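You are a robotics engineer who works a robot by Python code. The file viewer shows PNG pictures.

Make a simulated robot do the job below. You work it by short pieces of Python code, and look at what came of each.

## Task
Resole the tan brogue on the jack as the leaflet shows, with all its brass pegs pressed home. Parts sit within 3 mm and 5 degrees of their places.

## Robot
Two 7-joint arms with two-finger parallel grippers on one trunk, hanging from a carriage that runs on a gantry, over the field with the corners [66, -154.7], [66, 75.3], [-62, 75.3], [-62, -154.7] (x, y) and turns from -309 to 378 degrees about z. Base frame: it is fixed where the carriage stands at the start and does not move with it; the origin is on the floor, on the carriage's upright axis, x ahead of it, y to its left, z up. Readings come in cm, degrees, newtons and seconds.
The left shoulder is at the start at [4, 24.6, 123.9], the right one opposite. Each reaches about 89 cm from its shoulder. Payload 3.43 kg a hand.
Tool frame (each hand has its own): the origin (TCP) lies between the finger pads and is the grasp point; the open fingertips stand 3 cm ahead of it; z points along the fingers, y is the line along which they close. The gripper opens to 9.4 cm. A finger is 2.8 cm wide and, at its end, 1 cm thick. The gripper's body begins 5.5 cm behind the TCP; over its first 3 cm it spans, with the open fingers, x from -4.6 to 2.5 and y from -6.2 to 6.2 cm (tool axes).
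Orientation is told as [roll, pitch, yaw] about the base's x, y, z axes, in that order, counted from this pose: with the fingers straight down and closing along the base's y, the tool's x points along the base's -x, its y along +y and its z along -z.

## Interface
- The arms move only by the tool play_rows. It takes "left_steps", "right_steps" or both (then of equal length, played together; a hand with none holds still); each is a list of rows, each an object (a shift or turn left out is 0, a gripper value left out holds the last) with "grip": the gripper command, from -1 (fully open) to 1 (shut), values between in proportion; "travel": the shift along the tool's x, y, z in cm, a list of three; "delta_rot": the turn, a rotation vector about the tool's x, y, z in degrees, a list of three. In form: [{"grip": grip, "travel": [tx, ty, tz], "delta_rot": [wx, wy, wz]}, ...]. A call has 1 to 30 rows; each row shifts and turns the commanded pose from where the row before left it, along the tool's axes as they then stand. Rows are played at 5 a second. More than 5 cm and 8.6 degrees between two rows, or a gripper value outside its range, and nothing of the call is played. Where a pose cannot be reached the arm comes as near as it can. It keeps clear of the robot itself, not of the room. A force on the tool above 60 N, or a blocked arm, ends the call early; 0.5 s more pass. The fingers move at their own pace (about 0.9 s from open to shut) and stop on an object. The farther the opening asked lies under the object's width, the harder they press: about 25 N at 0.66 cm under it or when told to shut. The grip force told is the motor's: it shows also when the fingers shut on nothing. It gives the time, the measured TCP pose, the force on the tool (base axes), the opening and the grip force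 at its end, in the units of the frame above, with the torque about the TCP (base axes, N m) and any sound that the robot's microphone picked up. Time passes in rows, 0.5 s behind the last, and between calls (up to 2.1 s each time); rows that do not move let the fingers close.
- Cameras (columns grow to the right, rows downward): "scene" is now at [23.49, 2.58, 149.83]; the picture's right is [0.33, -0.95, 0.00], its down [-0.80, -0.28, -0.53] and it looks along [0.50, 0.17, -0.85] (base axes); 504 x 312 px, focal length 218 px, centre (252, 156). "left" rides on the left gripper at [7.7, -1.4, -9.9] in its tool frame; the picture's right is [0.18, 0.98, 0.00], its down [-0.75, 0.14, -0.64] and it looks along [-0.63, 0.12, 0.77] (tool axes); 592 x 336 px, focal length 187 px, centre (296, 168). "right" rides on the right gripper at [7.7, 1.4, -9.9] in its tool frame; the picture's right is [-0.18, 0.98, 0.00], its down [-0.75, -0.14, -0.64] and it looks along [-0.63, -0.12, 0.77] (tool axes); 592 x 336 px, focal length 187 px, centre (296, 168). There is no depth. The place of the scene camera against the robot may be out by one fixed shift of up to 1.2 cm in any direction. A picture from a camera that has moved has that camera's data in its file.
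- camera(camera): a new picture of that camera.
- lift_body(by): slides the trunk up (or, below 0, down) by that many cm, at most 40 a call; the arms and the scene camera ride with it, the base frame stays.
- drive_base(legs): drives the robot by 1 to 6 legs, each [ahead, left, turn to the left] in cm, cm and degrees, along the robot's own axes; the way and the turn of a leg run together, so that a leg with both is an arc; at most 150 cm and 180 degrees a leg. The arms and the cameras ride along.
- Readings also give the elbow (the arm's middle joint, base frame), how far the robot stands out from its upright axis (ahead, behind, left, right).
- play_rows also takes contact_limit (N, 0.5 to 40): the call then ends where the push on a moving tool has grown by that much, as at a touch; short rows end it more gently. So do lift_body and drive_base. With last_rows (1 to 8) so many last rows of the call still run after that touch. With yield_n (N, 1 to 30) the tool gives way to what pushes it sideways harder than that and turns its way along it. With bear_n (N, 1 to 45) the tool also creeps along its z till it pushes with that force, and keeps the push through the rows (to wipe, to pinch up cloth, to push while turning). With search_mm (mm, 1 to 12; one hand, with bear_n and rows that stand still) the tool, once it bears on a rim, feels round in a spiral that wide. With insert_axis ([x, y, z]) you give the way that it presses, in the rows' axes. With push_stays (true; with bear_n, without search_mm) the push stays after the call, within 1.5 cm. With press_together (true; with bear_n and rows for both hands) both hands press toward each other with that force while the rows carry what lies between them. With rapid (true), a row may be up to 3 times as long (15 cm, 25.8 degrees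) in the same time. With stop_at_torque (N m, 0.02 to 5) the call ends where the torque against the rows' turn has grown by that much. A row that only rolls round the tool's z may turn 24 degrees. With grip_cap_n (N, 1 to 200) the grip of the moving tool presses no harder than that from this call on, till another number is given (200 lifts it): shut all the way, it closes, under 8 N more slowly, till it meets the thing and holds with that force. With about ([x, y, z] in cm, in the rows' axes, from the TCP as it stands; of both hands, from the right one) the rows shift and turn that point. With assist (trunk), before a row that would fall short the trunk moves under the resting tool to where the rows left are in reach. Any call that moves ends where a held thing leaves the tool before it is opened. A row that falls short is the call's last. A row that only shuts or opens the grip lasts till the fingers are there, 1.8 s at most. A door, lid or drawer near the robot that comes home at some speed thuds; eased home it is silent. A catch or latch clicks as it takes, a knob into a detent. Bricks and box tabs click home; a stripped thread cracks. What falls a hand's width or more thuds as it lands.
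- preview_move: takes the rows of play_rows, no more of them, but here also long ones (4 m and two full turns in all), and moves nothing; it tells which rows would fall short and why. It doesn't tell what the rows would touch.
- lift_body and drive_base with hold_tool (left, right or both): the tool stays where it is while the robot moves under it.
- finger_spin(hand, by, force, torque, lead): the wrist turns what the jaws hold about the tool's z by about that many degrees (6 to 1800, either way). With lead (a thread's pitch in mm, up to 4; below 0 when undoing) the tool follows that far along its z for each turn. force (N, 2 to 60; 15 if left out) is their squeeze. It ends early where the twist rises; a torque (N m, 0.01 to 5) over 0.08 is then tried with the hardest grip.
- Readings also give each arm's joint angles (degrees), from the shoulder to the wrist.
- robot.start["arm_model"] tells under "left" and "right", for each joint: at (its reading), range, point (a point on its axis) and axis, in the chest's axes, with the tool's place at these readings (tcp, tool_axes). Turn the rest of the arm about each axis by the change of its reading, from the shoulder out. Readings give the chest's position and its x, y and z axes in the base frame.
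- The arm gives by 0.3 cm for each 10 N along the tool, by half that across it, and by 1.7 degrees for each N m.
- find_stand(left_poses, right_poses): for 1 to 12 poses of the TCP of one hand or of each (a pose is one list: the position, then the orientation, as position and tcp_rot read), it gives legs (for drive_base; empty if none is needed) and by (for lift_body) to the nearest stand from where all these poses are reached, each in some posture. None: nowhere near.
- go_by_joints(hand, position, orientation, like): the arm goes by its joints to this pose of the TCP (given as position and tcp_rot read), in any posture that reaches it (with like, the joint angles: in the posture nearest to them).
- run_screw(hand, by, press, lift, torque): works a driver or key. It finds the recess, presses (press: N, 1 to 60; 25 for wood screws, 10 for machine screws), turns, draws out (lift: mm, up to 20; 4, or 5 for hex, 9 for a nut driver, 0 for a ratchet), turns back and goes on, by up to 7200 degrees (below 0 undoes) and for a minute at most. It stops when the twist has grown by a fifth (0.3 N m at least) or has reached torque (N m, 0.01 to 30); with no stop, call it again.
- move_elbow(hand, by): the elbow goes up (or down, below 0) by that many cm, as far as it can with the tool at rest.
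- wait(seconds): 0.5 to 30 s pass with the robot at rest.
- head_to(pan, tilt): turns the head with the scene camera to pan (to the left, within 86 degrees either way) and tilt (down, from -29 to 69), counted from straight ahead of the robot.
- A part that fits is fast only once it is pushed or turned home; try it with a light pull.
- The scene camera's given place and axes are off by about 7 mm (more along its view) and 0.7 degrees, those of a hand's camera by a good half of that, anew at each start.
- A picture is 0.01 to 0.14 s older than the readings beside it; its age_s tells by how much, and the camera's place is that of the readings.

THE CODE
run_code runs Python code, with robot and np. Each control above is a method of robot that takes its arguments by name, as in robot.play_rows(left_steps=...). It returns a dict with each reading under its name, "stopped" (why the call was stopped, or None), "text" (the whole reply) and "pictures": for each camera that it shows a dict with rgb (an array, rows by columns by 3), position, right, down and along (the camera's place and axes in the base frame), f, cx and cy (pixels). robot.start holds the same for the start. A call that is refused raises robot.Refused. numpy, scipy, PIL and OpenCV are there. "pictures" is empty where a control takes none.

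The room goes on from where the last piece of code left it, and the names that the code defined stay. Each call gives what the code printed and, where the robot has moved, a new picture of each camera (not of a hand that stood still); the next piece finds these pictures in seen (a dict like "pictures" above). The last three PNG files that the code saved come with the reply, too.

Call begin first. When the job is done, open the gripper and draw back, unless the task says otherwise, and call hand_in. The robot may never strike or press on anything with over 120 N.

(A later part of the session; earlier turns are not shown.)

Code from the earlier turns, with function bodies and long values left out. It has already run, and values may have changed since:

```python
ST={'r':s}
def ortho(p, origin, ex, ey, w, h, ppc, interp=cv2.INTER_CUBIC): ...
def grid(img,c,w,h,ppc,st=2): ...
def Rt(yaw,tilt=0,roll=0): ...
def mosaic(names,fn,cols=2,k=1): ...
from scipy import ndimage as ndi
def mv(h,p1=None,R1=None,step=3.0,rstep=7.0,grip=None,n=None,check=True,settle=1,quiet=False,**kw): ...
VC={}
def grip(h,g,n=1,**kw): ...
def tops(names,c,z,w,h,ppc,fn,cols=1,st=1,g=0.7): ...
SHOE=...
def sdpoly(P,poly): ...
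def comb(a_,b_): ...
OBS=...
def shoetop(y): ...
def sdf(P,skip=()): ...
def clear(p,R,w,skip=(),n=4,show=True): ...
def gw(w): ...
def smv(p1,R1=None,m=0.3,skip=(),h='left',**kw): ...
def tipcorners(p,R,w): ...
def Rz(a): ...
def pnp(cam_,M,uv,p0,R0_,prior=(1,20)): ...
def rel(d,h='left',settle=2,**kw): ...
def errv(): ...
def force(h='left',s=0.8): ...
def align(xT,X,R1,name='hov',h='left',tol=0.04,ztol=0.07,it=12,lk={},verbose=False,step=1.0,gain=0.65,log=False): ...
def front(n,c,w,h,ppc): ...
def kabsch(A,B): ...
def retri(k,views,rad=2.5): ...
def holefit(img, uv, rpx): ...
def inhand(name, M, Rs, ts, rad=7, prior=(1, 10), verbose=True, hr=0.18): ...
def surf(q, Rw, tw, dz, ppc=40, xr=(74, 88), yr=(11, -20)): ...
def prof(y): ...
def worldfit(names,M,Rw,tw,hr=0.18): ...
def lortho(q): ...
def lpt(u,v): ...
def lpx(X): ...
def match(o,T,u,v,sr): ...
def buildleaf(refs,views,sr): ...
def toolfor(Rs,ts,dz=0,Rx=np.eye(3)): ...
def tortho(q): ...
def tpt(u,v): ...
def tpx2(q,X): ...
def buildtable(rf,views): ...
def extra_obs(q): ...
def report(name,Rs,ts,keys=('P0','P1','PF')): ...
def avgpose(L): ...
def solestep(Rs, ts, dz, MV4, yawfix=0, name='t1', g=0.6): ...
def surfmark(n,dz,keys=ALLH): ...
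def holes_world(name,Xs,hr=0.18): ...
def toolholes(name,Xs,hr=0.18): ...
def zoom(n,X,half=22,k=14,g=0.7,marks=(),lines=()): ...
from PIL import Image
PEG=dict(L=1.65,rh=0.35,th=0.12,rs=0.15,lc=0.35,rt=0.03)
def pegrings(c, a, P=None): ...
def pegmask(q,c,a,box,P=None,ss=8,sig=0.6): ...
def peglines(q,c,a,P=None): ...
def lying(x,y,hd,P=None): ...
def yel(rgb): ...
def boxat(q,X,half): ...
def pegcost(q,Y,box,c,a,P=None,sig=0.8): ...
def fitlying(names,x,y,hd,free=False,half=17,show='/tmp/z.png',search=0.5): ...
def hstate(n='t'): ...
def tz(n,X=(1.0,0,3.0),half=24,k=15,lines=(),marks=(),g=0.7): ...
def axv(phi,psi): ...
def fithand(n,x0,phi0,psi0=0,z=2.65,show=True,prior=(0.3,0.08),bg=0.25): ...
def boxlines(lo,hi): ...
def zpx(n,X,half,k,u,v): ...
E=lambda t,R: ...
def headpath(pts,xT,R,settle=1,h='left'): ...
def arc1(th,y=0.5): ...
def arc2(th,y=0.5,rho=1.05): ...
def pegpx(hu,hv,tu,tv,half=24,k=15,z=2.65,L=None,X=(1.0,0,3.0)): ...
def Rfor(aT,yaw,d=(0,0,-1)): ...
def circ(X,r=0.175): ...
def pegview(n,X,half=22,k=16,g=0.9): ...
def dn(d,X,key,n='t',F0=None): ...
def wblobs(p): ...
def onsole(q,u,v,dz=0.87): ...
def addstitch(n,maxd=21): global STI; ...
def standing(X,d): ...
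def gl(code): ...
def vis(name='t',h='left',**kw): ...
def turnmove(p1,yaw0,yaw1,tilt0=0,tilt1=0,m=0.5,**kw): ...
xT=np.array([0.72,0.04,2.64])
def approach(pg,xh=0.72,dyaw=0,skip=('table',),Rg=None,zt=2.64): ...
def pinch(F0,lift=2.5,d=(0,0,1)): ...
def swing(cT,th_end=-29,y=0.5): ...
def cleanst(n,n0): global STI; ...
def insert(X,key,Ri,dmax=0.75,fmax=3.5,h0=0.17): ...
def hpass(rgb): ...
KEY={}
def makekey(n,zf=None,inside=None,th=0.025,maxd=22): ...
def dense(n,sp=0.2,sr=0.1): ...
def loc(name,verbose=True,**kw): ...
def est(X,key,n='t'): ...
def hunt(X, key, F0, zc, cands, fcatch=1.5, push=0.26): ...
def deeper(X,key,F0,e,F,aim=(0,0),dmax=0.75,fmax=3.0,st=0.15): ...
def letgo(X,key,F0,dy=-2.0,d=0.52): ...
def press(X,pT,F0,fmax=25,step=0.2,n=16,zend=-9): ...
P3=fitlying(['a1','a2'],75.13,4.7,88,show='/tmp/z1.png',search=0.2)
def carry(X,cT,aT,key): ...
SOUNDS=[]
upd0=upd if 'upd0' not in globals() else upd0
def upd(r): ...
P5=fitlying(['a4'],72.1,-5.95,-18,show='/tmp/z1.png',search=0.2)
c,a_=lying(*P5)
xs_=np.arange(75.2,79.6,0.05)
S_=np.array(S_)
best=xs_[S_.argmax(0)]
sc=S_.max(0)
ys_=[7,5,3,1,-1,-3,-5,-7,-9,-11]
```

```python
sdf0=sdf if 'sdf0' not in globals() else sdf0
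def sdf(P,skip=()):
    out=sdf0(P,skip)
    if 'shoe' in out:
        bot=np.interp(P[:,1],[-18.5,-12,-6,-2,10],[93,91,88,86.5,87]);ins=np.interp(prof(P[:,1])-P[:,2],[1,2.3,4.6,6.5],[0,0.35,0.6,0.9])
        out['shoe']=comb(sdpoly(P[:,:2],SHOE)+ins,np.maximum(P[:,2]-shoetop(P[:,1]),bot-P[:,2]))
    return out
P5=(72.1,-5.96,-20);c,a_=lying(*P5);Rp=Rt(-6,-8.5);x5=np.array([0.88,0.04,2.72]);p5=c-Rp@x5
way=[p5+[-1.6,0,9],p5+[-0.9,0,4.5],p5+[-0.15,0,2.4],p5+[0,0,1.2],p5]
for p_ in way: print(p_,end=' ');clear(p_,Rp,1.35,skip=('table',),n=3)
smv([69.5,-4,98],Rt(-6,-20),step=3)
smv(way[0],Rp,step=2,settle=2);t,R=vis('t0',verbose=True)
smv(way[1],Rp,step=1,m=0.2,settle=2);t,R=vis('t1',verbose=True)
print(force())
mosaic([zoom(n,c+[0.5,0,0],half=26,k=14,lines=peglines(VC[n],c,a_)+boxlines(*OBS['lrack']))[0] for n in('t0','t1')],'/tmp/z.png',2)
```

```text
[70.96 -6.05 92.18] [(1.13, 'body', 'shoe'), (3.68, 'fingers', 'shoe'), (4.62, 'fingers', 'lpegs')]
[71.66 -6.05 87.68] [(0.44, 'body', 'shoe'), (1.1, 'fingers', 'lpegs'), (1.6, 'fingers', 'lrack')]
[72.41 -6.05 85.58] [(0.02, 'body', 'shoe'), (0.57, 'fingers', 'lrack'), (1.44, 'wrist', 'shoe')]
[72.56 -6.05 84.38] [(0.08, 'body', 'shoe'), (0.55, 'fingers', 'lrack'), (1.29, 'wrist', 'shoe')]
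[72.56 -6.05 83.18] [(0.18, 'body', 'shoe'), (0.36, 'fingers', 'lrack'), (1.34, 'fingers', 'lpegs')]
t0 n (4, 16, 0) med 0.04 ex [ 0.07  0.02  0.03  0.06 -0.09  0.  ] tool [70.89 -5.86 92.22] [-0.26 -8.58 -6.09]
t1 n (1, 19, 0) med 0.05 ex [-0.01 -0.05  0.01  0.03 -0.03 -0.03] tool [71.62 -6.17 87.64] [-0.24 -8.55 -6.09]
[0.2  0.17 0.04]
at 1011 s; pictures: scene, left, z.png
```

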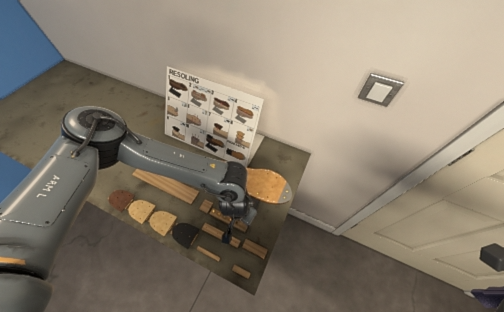

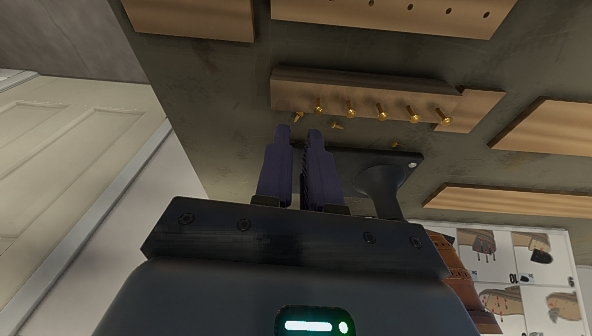

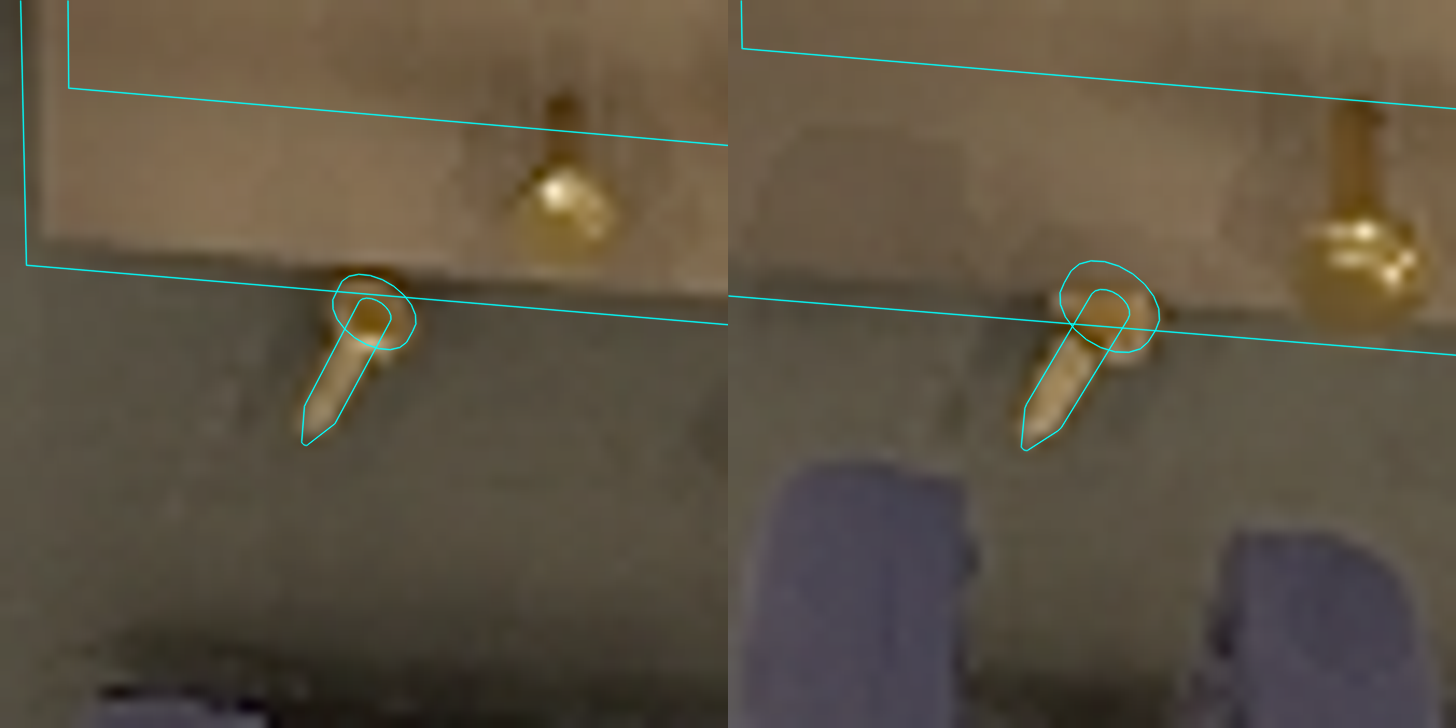

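```python
OBS['lrack']=((68.0,-8.4,80),(70.55,5.8,82.85))
Rp=Rt(-6,-10);x5=np.array([0.88,0.12,2.73]);p5=c-Rp@x5
way=[p5+[-0.75,0,4.4],p5+[-0.35,0,2.4],p5+[-0.05,0,1.1],p5+[0,0,0.45]]
for p_ in way+[p5]: print(p_,end=' ');clear(p_,Rp,1.35,skip=('table',),n=3)
ims=[]
for p_ in way:
    r=mv('left',p_,Rp,step=0.5,quiet=True,contact_limit=2.5)
    if r['stopped']: break
    F=force(s=0.5);t,R=vis('t');print(VC['t']['n'],'head in tool',R.T@(c-t),'off',t-p_,'F',F)
    ims.append(zoom('t',c+[0.3,0,0],half=26,k=14,lines=peglines(VC['t'],c,a_)+boxlines(*OBS['lrack']))[0])
mosaic(ims[-2:],'/tmp/z.png',2)
```

```text
[71.73 -6.12 87.6 ] [(0.58, 'body', 'shoe'), (1.24, 'fingers', 'lpegs'), (1.56, 'fingers', 'lrack')]
[72.13 -6.12 85.6 ] [(0.47, 'fingers', 'lrack'), (0.49, 'body', 'shoe'), (1.28, 'fingers', 'lpegs')]
[72.43 -6.12 84.3 ] [(0.39, 'body', 'shoe'), (0.54, 'fingers', 'lrack'), (1.38, 'fingers', 'lpegs')]
[72.48 -6.12 83.65] [(0.42, 'body', 'shoe'), (0.48, 'fingers', 'lrack'), (1.3, 'fingers', 'lpegs')]
[72.48 -6.12 83.2 ] [(0.39, 'fingers', 'lrack'), (0.42, 'body', 'shoe'), (1.23, 'fingers', 'lpegs')]
(0, 19, 0) head in tool [0.87 0.24 7.22] off [-0.05 -0.04  0.02] F [0.03 0.04 0.01]
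(1, 19, 0) head in tool [1.08 0.17 5.12] off [ 0.13 -0.03 -0.01] F [-0.13 -0.13  0.52]
(0, 17, 0) head in tool [1.18 0.01 3.87] off [0.16 0.09 0.08] F [-0.01  0.13  0.24]
(2, 17, 0) head in tool [0.85 0.08 3.25] off [-0.11  0.05  0.06] F [-0.09  0.26  0.2 ]
at 1017 s; pictures: scene, left, z.png
```

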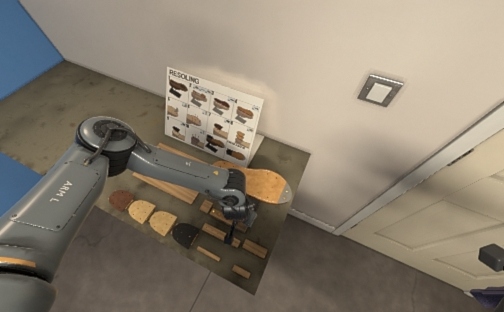

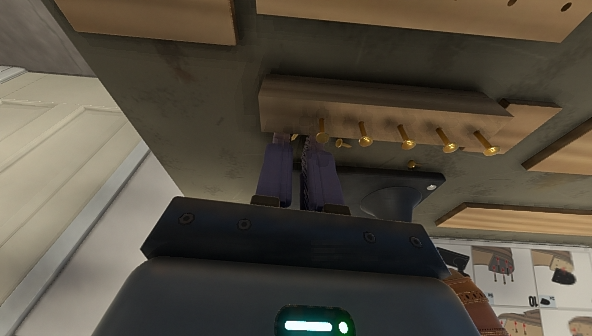

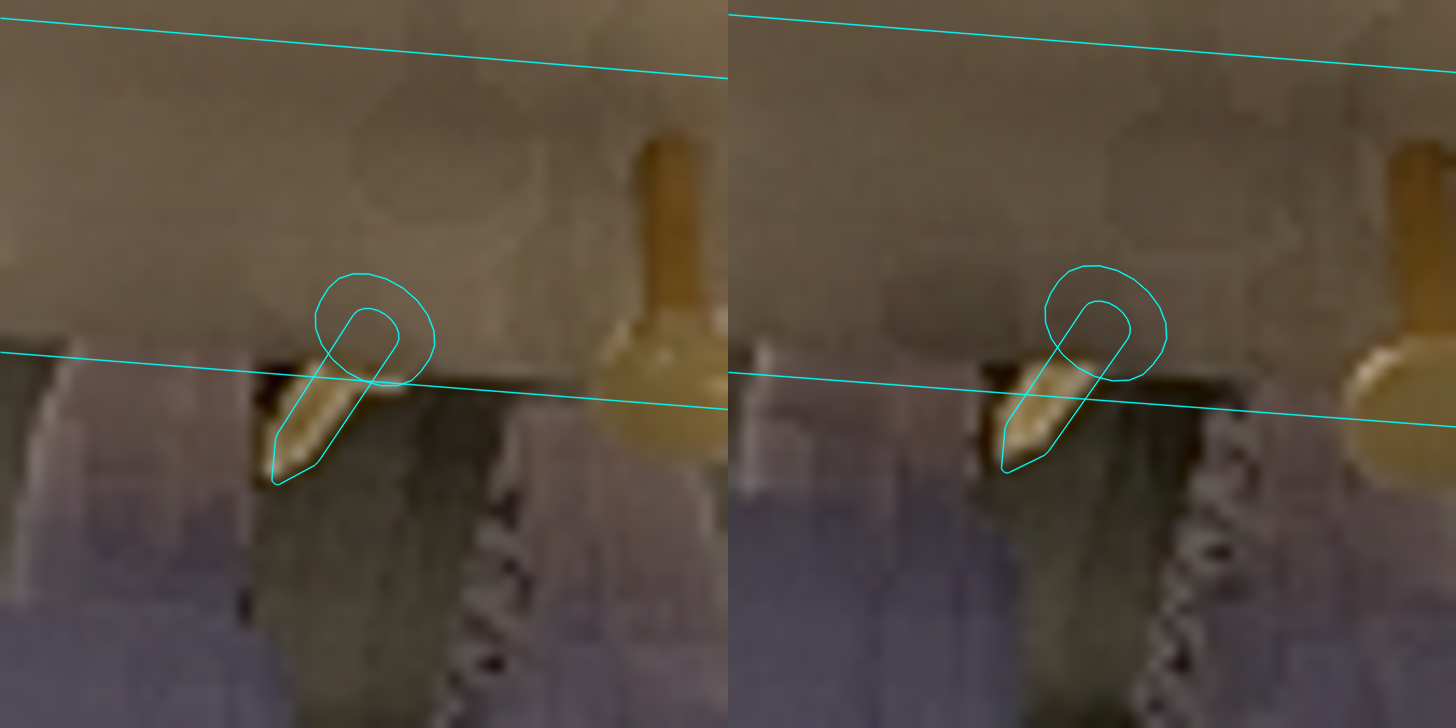

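```python
F0=force()
def touchdown(c,F0,yt=0.06,xt=None,first=True):
    low=lambda t,R:min(p[2] for p in tipcorners(t,R,1.5))
    for i in range(7):
        t,R=vis('t',sync=False);z=low(t,R);F=force(s=0.5)-F0;hT=R.T@(c-t);print('tip z %.3f'%z,'head',hT,'F',F,VC['t']['n'])
        if F[2]>0.8 or z<79.95 or np.linalg.norm(F[:2])>1.5: break
        d=R@np.array([0 if xt is None else (hT[0]+(z-80)*R[2,0]*-1-xt)*0.5,(hT[1]-yt)*0.6,0]);r=rel([d[0],d[1],-max(0.06,z-80.08)],n=1)
    return hT,F
hT,F=touchdown(c,F0,yt=0.1)
mosaic([zoom('t',c+[0.3,0,0],half=26,k=14,lines=peglines(VC['t'],c,a_))[0]],'/tmp/z.png',1)
```

```text
tip z 80.531 head [0.92 0.1  3.25] F [ 0.42 -0.08 -0.36] (0, 17, 0)
tip z 80.126 head [0.78 0.11 2.87] F [0.5  0.19 0.11] (1, 16, 0)
tip z 80.074 head [0.77 0.1  2.82] F [0.25 0.66 1.88] (1, 16, 0)
at 1020 s; pictures: scene, left, z.png
```

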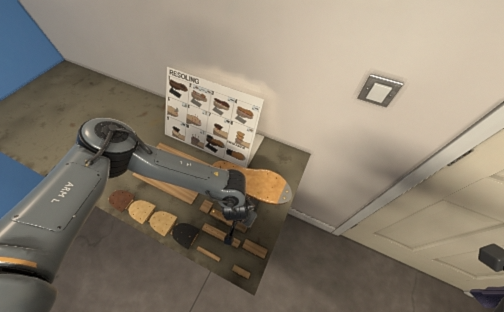

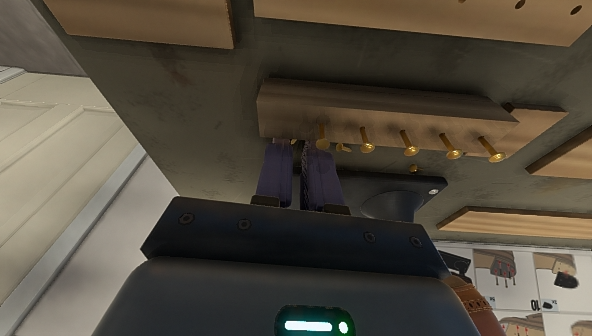

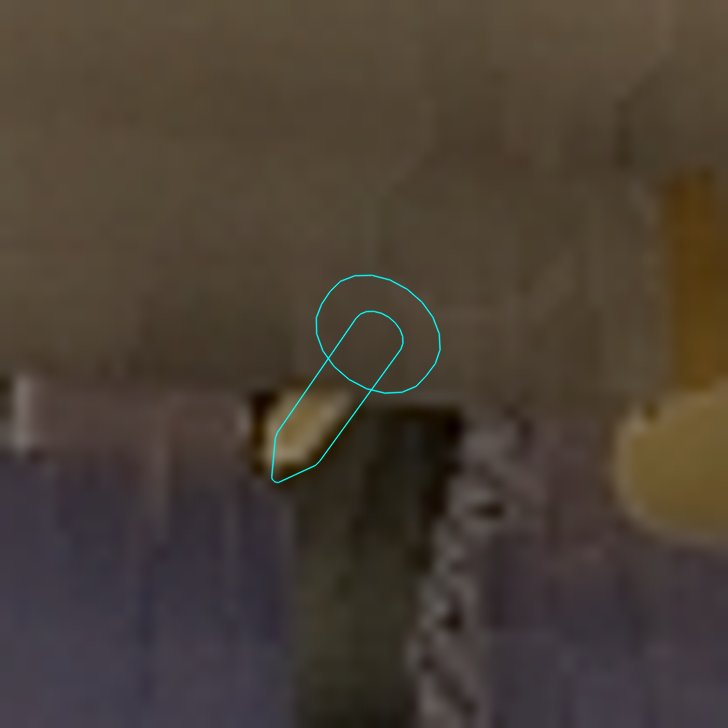

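```python
print(pinch(F0,lift=2.0,d=(-0.15,0,1)))
```

```text
F [-0.62  1.38  3.23]
0.6 13.2 stopped in row 1 (left hand): the held thing left the tool; the commanded pose is now the measured one
0.6 13.5 None
True
at 1027 s; pictures: scene, left, z.png
```

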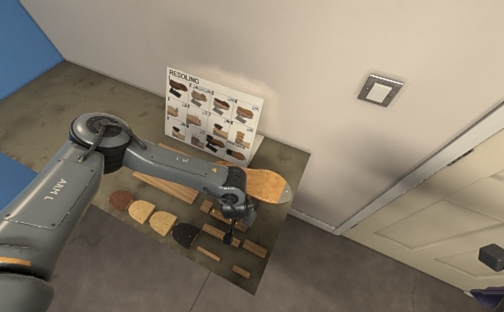

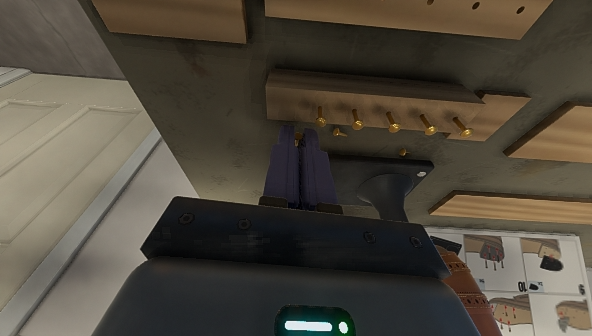

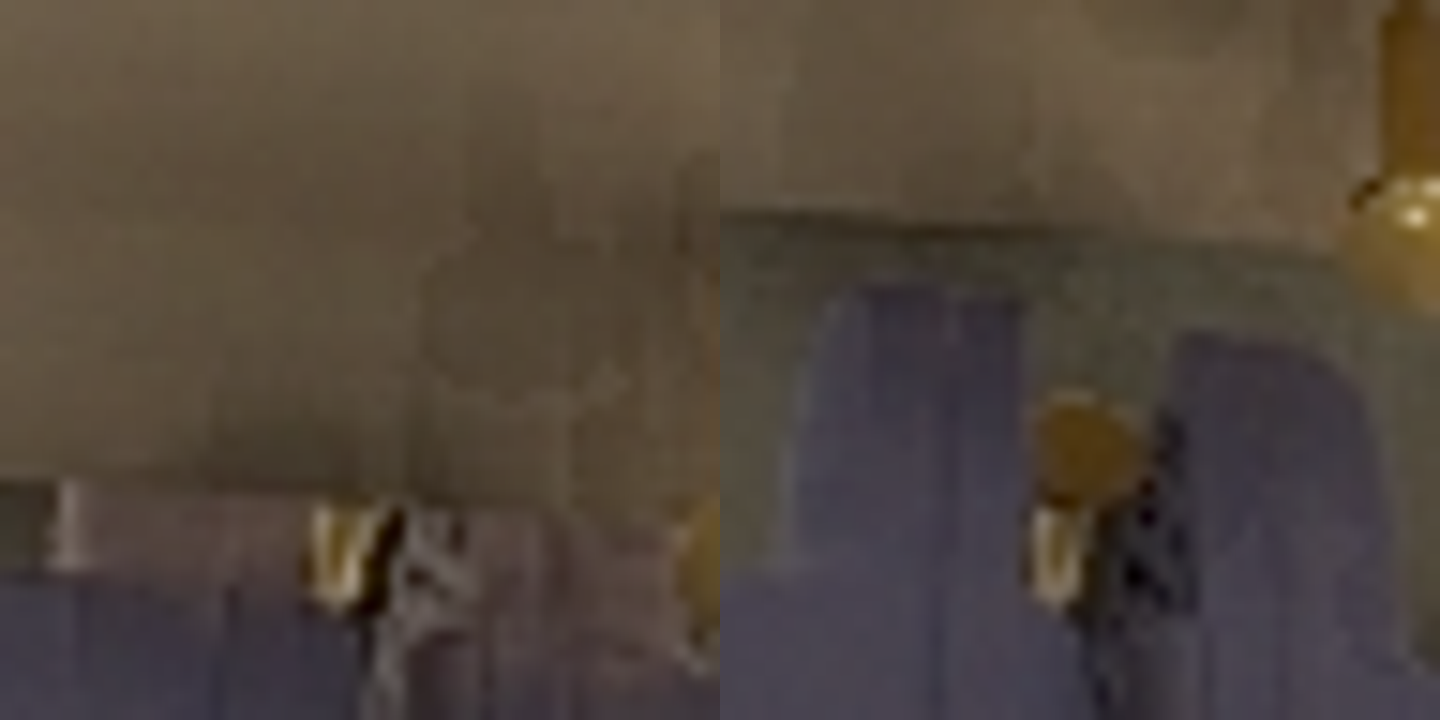

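```python
c1,a1_=pegpx(367,450,335,610,z=2.76)
smv(p5+[-0.8,0,4.5],Rp,step=1,m=0.2)
smv(p5+[-2.2,0,9],Rp,step=1.5)
smv([62,-7,95],Rt(-6,-10),step=2.5)
turnmove([58.5,-7.3,92],-6,-180,-10,-10)
Rd=Rt(-180+10,-10);Xd=np.array([59.2,-7.3,80.355])
smv(Xd+[0,0,2.5]-Rd@c1,Rd,step=2,settle=2);vis('t',verbose=True)
align(c1,Xd+[0,0,0.7],Rd,tol=0.12,ztol=0.1,it=3)
F0=force()
for i in range(6):
    t,R=vis('t',sync=False);z=min(p[2] for p in tipcorners(t,R,0.7));F=force(s=0.5)-F0;print('tip z %.3f'%z,'head',t+R@c1,F,ST['r']['left_grip_width'])
    if F[2]>0.8 or z<80.1: break
    rel([0,0,-max(0.06,min(0.4,z-80.1))],n=1)
mosaic([tz('t')],'/tmp/z.png',1)
```

```text
head [0.693, 0.068, 2.76] phi 157.0 psi 3.3 tip [-0.685, 0.153, 3.346]
t n (5, 0, 0) med 0.03 ex [-0.02  0.04 -0.05  0.05  0.01  0.01] tool [59.16 -7.35 85.64] [  -0.35  -10.41 -170.4 ]
align 2 err [-0.085, -0.068, -0.014] rot [ 0.12  0.01 -0.09] F [-0.4, 0.2, 0.5] 
tip z 80.752 head [59.13 -7.36 81.1 ] [ 0.47 -0.24 -0.3 ] 0.6
tip z 80.340 head [59.17 -7.39 80.69] [ 0.4  -0.39  0.16] 0.6
tip z 80.096 head [59.11 -7.42 80.45] [ 0.2  -0.63  0.06] 0.6
at 1044 s; pictures: scene, left, z.png
```

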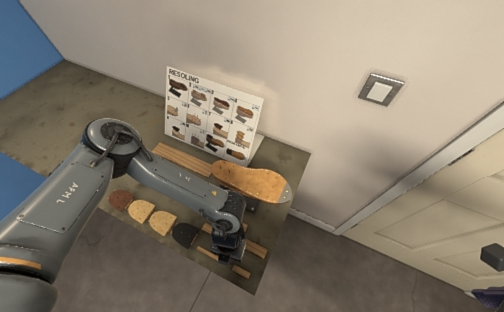

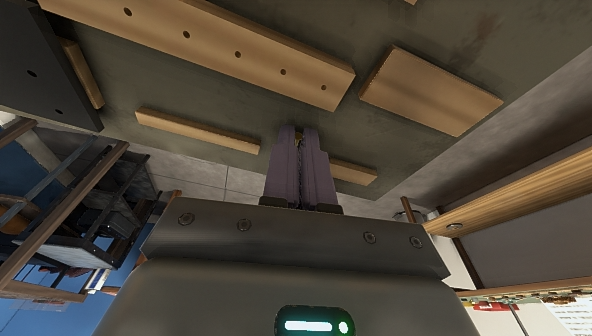

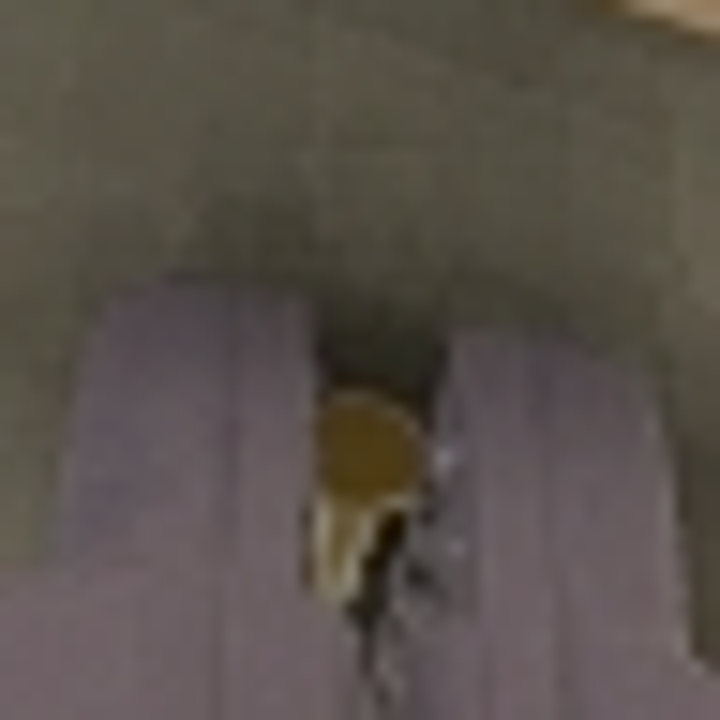

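```python
rel([0,0,-0.08],n=1);print(force(s=0.5)-F0)
r=grip('left',gw(1.2));print(r['left_grip_width'],r['stopped'])
force(s=1.0);vis('t0',sync=True)
rel([0,0,3],n=4);grip('left',gw(1.5));vis('t1')
smv([59.5,-7.3,90],Rt(-170,0),step=2.5)
turnmove([60,-7.3,90],-170,0,0,0)
pg=(59.1,-7.4,185);c,a_=lying(*pg)
smv(c+[0,0,3.5]-Rt(0,0)@xT,Rt(0,0),step=2,settle=3);vis('t',verbose=True)
mosaic([tz('t0'),zoom('t1',c,half=24,k=15)[0]],'/tmp/z1.png',2)
pg=fitlying(['t'],*pg)
```

```text
[ 0.04 -0.32  0.1 ]
1.22 None
t n (14, 0, 0) med 0.09 ex [ 0.03  0.09 -0.03 -0.03 -0.02 -0.07] tool [59.98 -7.58 86.53] [-0.03 -0.05  0.01]
peg head [59.071, -7.269, 80.355] hd 192.3 [] cost 0.138
at 1057 s; pictures: scene, left, z1.png, z.png
```

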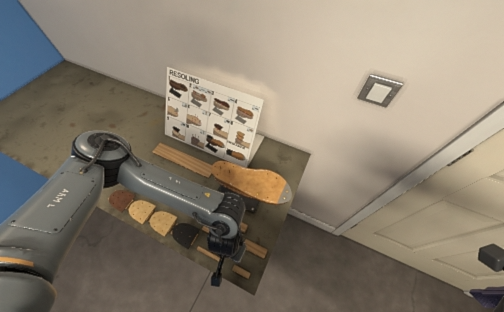

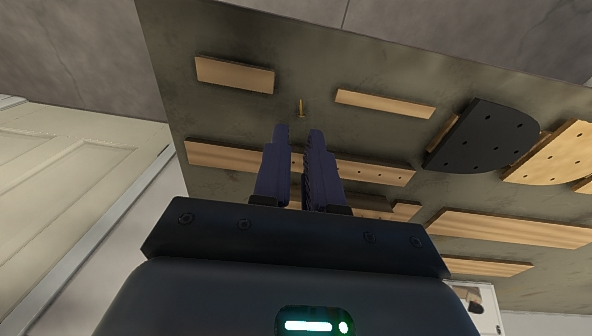

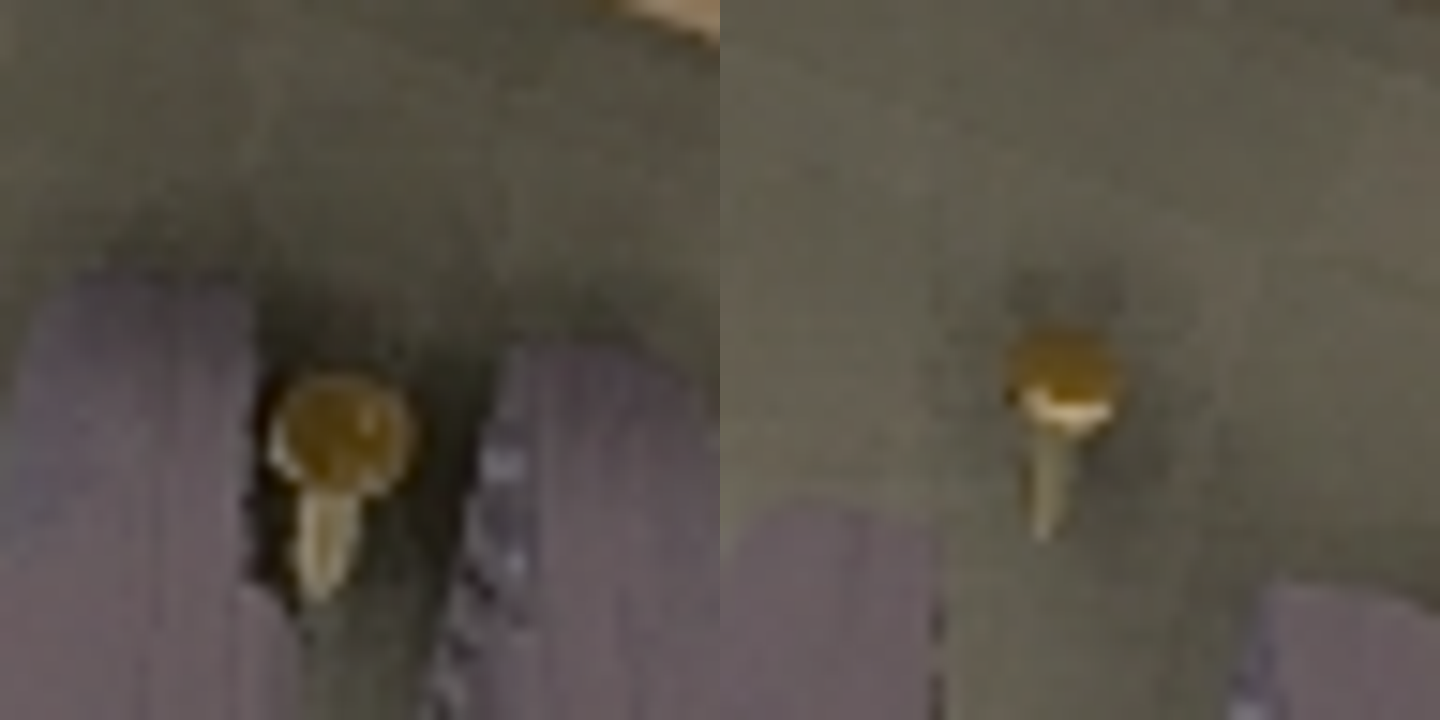

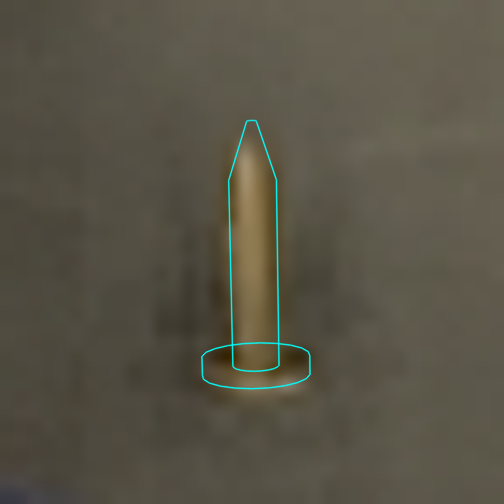

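```python
print(ST['r']["left joints allow a turn about the tool's z of"])
pg,F0,hT=approach(pg,xh=0.92,dyaw=-3)
Image.open('/tmp/z.png').save('/tmp/z1.png')
if abs(hT[1]-0.04)<0.12 and 0.65<hT[0]<1.05 and hT[2]<2.73: print(pinch(F0))
```

```text
[350.0, 0.0]
[(0.68, 'fingers', 'srack'), (1.29, 'fingers', 'blkS'), (1.52, 'fingers', 'blkH'), (2.02, 'fingers', 'blkF')]
align 3 err [0.088, -0.013, -0.013] rot [ 0.02 -0.03  0.08] F [-1.3, -0.1, -0.2] 
peg head [59.164, -7.237, 80.355] hd 192.9 [] cost 0.205
align 2 err [-0.044, 0.01, 0.006] rot [ 0.04 -0.03  0.12] F [1.4, -0.2, 1.1] 
tip z 80.222 head [0.74 0.08 2.87] F [-0.33 -0.03  0.3 ]
tip z 80.131 head [ 0.74 -0.02  2.78] F [-0.46 -0.41  0.28]
tip z 80.004 head [ 0.87 -0.03  2.65] F [-0.45 -0.23  0.08]
0.61 14.0 None
0.63 6.0 None
True
at 1069 s; pictures: scene, left, z1.png, z.png
```

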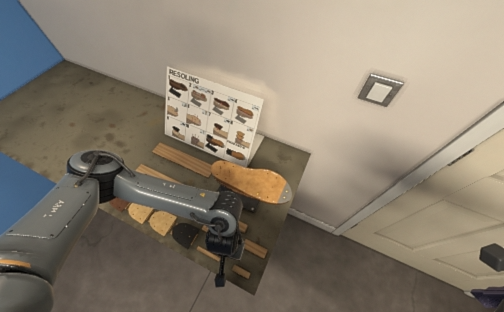

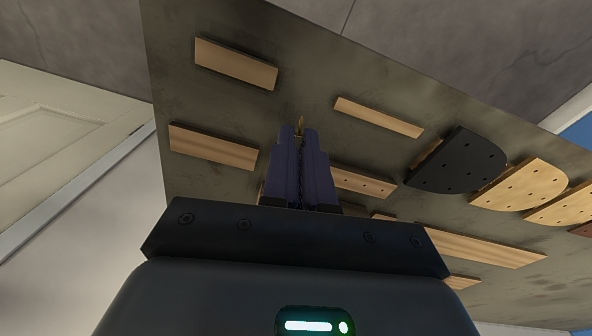

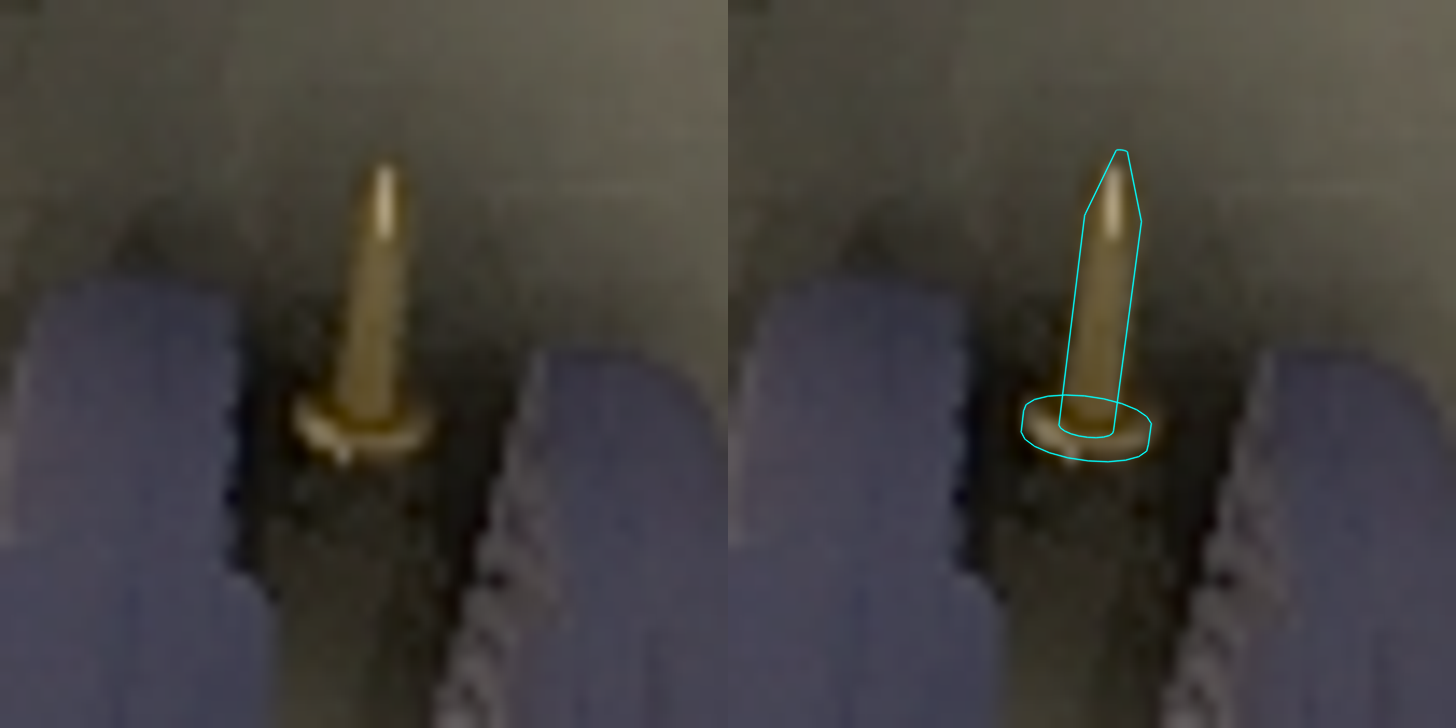

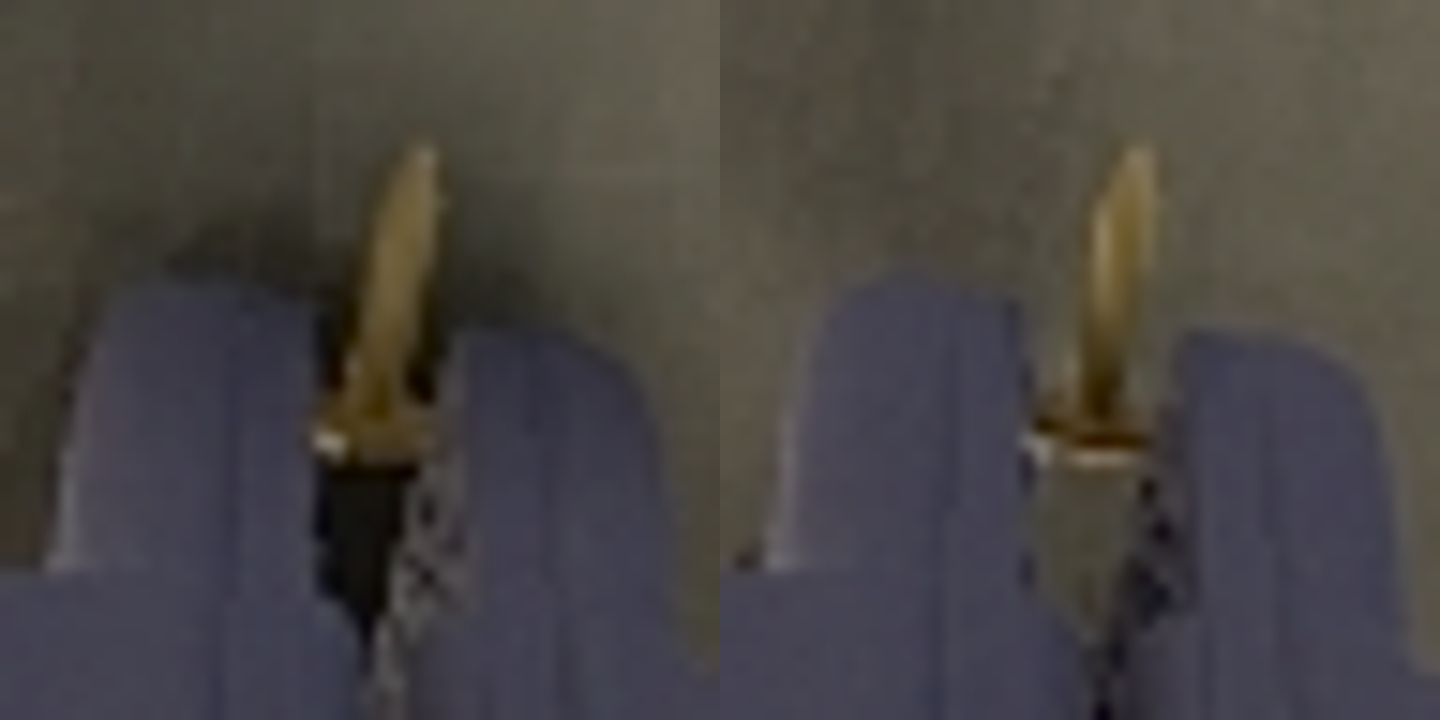

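```python
c1,_=pegpx(372,435,425,140,z=2.65)
smv([60,-3,89],Rt(0,-15),step=2)
th=swing(c1,th_end=-24)
smv(np.array([59.5,-3,87])-Rt(-15,-15)@c1,Rt(-15,-15),step=2,rstep=6,settle=2);vis('ih')
mosaic([tz('ih',half=22,k=16,g=0.6)],'/tmp/z.png',1);print(ST['r']['left_grasp_force'])
```

```text
head [0.846, 0.063, 2.65] phi 35.4 psi 1.7 tip [2.069, 0.109, 3.518]
align 1 err [-0.007, -0.065, 0.001] rot [-0.13  0.09 -0.26] F [-0.3, -1.3, 0.2] 
head [57.7   0.64 81.92] theta 17.0 w 0.62 F [ 0.21 -0.12 -0.34]
head [56.99  0.42 81.78] theta -20.9 w 0.62 F [ 0.78 -0.88 -0.03]
6.5
at 1082 s; pictures: scene, left, z1.png, z.png
```

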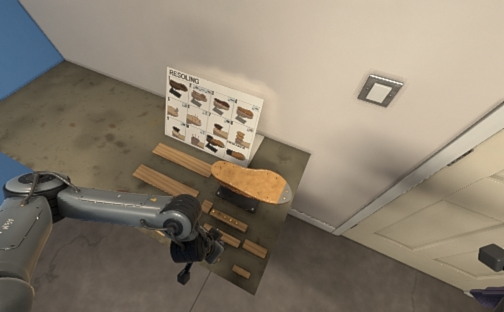

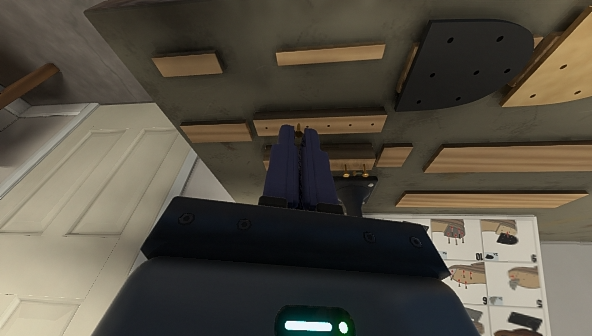

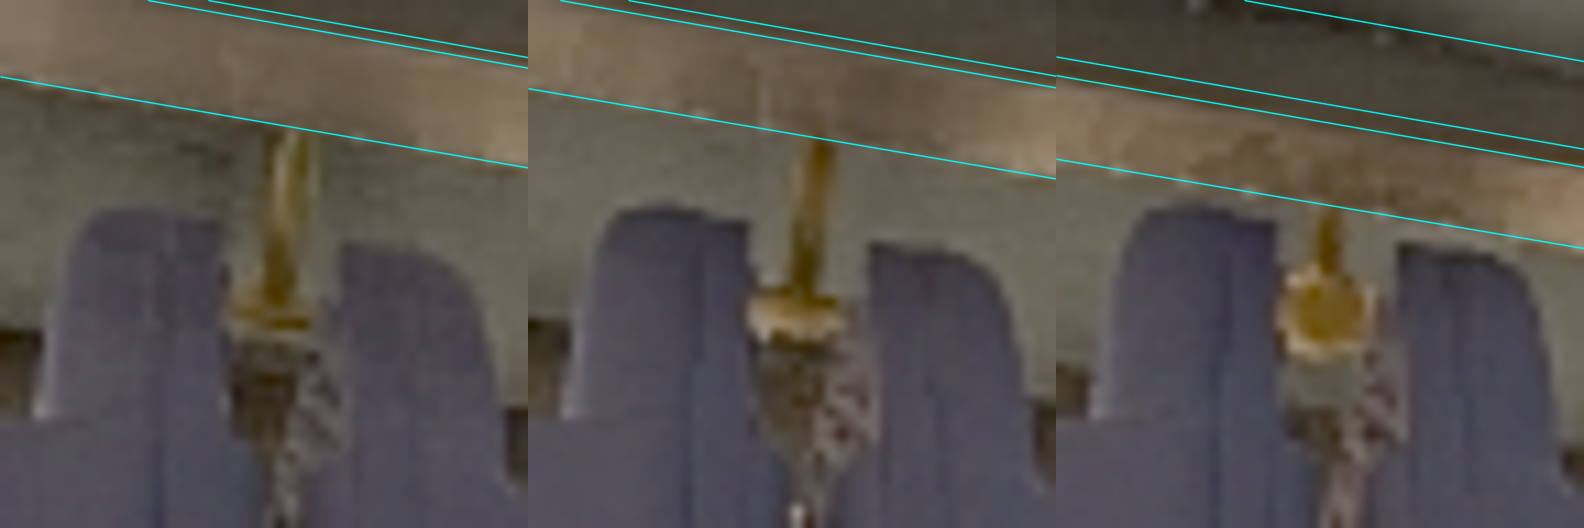

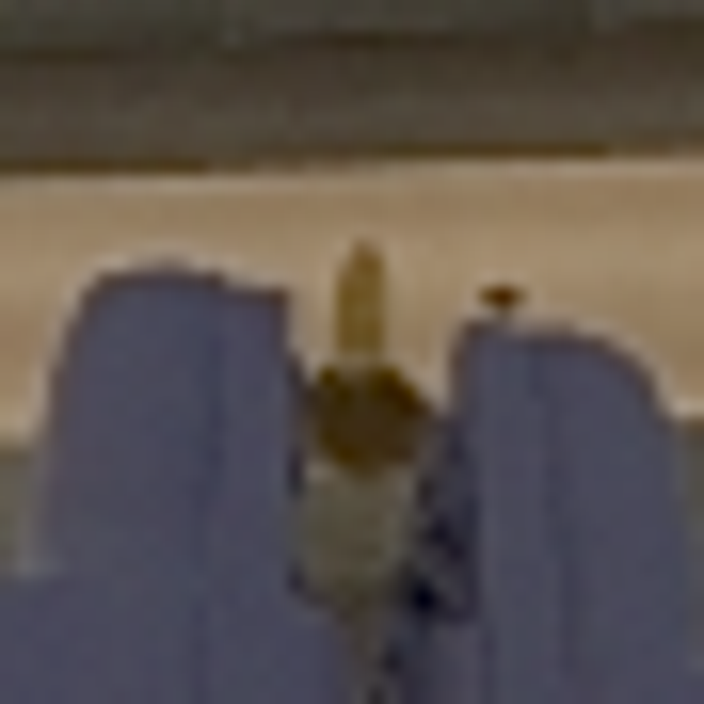

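```python
cT,aT=pegpx(365,417,366,230,half=22,k=16,z=2.65);tT=cT+aT*PEG['L']
for yaw in (0,-15,-25):
  for tl in (-22,-28,-33):
    R_=Rt(yaw,tl);print(yaw,tl)
    for X_ in ([75.72,5.35,80.06],[73.1,5.35,80.06],[74.1,-1.85,80.06],[72.6,-1.85,80.06]):
        print('   ',X_[:2],clear(np.array(X_)-R_@tT,R_,0.65,skip=('table',),show=False)[:2])
Rk=Rt(-20,-28)
smv([64,3,94],Rk,step=2.5)
smv(np.array([73.6,5.35,86])-Rk@tT,Rk,step=2,settle=3);vis('a6',verbose=True)
P3=fitlying(['a6','a4'],*P3,search=0.15)
```

```text
head [0.926, 0.049, 2.65] phi 81.2 psi -0.9 tip [1.156, 0.024, 4.132]
0 -22
    [75.72, 5.35] [(-0.43, 'fingers', 'postfoot'), (-0.26, 'body', 'shoe')]
    [73.1, 5.35] [(0.59, 'fingers', 'toe'), (1.08, 'fingers', 'lrack')]
    [74.1, -1.85] [(0.71, 'body', 'shoe'), (0.92, 'fingers', 'jack')]
    [72.6, -1.85] [(0.62, 'fingers', 'lrack'), (0.83, 'fingers', 'lpegs')]
0 -28
    [75.72, 5.35] [(-0.24, 'fingers', 'postfoot'), (0.39, 'fingers', 'jack')]
    [73.1, 5.35] [(0.57, 'fingers', 'toe'), (0.71, 'fingers', 'lrack')]
    [74.1, -1.85] [(1.15, 'fingers', 'jack'), (1.54, 'fingers', 'postfoot')]
    [72.6, -1.85] [(0.26, 'fingers', 'lrack'), (0.33, 'fingers', 'lpegs')]
0 -33
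    [75.72, 5.35] [(-0.1, 'fingers', 'postfoot'), (0.47, 'fingers', 'jack')]
    [73.1, 5.35] [(0.26, 'fingers', 'lpegs'), (0.38, 'fingers', 'lrack')]
    [74.1, -1.85] [(1.09, 'fingers', 'lpegs'), (1.22, 'fingers', 'lrack')]
    [72.6, -1.85] [(-0.03, 'fingers', 'lpegs'), (-0.03, 'fingers', 'lrack')]
-15 -22
    [75.72, 5.35] [(-0.56, 'fingers', 'postfoot'), (-0.2, 'body', 'shoe')]
    [73.1, 5.35] [(0.55, 'fingers', 'toe'), (0.79, 'fingers', 'lrack')]
    [74.1, -1.85] [(0.56, 'body', 'shoe'), (0.81, 'fingers', 'jack')]
    [72.6, -1.85] [(0.34, 'fingers', 'lrack'), (0.36, 'fingers', 'lpegs')]
-15 -28
    [75.72, 5.35] [(-0.4, 'fingers', 'postfoot'), (0.23, 'fingers', 'jack')]
    [73.1, 5.35] [(0.34, 'fingers', 'lpegs'), (0.44, 'fingers', 'lrack')]
    [74.1, -1.85] [(1.01, 'fingers', 'jack'), (1.18, 'fingers', 'lpegs')]
    [72.6, -1.85] [(-0.03, 'fingers', 'lpegs'), (0.07, 'fingers', 'lrack')]
-15 -33
    [75.72, 5.35] [(-0.26, 'fingers', 'postfoot'), (0.3, 'fingers', 'jack')]
    [73.1, 5.35] [(-0.02, 'fingers', 'lpegs'), (0.18, 'fingers', 'lrack')]
    [74.1, -1.85] [(0.71, 'fingers', 'lpegs'), (0.91, 'fingers', 'lrack')]
    [72.6, -1.85] [(-0.27, 'fingers', 'lpegs'), (-0.15, 'fingers', 'lrack')]
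-25 -22
    [75.72, 5.35] [(-0.57, 'body', 'shoe'), (-0.56, 'fingers', 'postfoot')]
    [73.1, 5.35] [(0.58, 'fingers', 'lpegs'), (0.66, 'fingers', 'lrack')]
    [74.1, -1.85] [(0.15, 'body', 'shoe'), (0.75, 'fingers', 'jack')]
    [72.6, -1.85] [(0.2, 'fingers', 'lrack'), (0.22, 'fingers', 'lpegs')]
-25 -28
    [75.72, 5.35] [(-0.4, 'fingers', 'postfoot'), (0.15, 'fingers', 'post')]
    [73.1, 5.35] [(0.12, 'fingers', 'lpegs'), (0.33, 'fingers', 'lrack')]
    [74.1, -1.85] [(0.93, 'fingers', 'jack'), (1.0, 'fingers', 'lpegs')]
    [72.6, -1.85] [(-0.13, 'fingers', 'lpegs'), (-0.06, 'fingers', 'lrack')]
-25 -33
    [75.72, 5.35] [(-0.29, 'fingers', 'postfoot'), (0.16, 'fingers', 'jack')]
    [73.1, 5.35] [(-0.21, 'fingers', 'lpegs'), (0.07, 'fingers', 'lrack')]
    [74.1, -1.85] [(0.55, 'fingers', 'lpegs'), (0.83, 'fingers', 'lrack')]
    [72.6, -1.85] [(-0.38, 'fingers', 'lpegs'), (-0.26, 'fingers', 'lrack')]
a6 n (0, 21, 0) med 0.03 ex [-0.   -0.    0.02  0.04 -0.03 -0.01] tool [72.69  5.5  90.23] [ -0.24 -27.97 -20.04]
peg head [74.939, 4.588, 80.355] hd 73.3 [] cost 0.26
at 1085 s; pictures: scene, left, z.png
```

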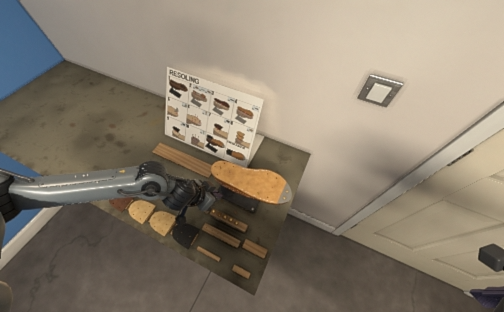

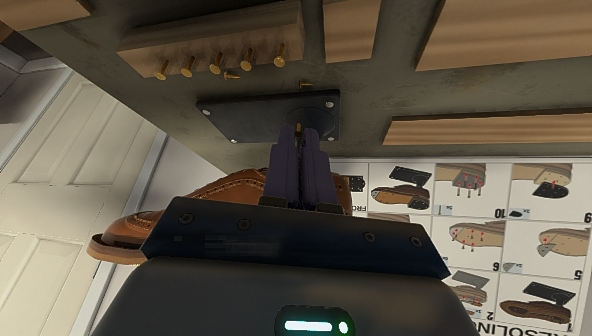

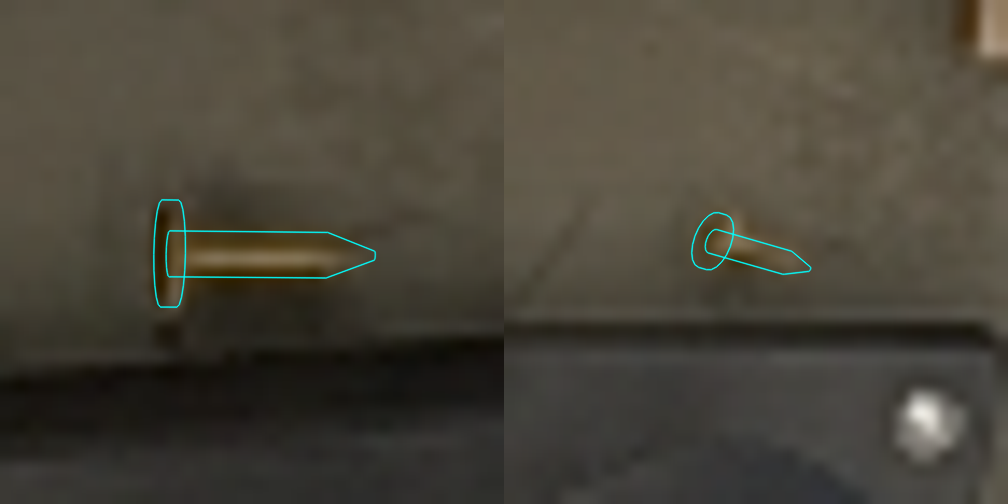

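```python
ims=[]
th_=np.linspace(0,6.284,50)
for n in('u3','a6','a5'):
    ls=[np.c_[80.5+r_*np.cos(th_),4.1+r_*np.sin(th_),0*th_+z_] for r_,z_ in((3.4,81.1),(1.4,84))]+boxlines(*OBS['jack'])
    ims.append(zoom(n,[80,4,82],half=45,k=7,g=0.5,lines=ls)[0])
mosaic(ims,'/tmp/z.png',3)
```

```text
at 1085 s; pictures: z.png
```

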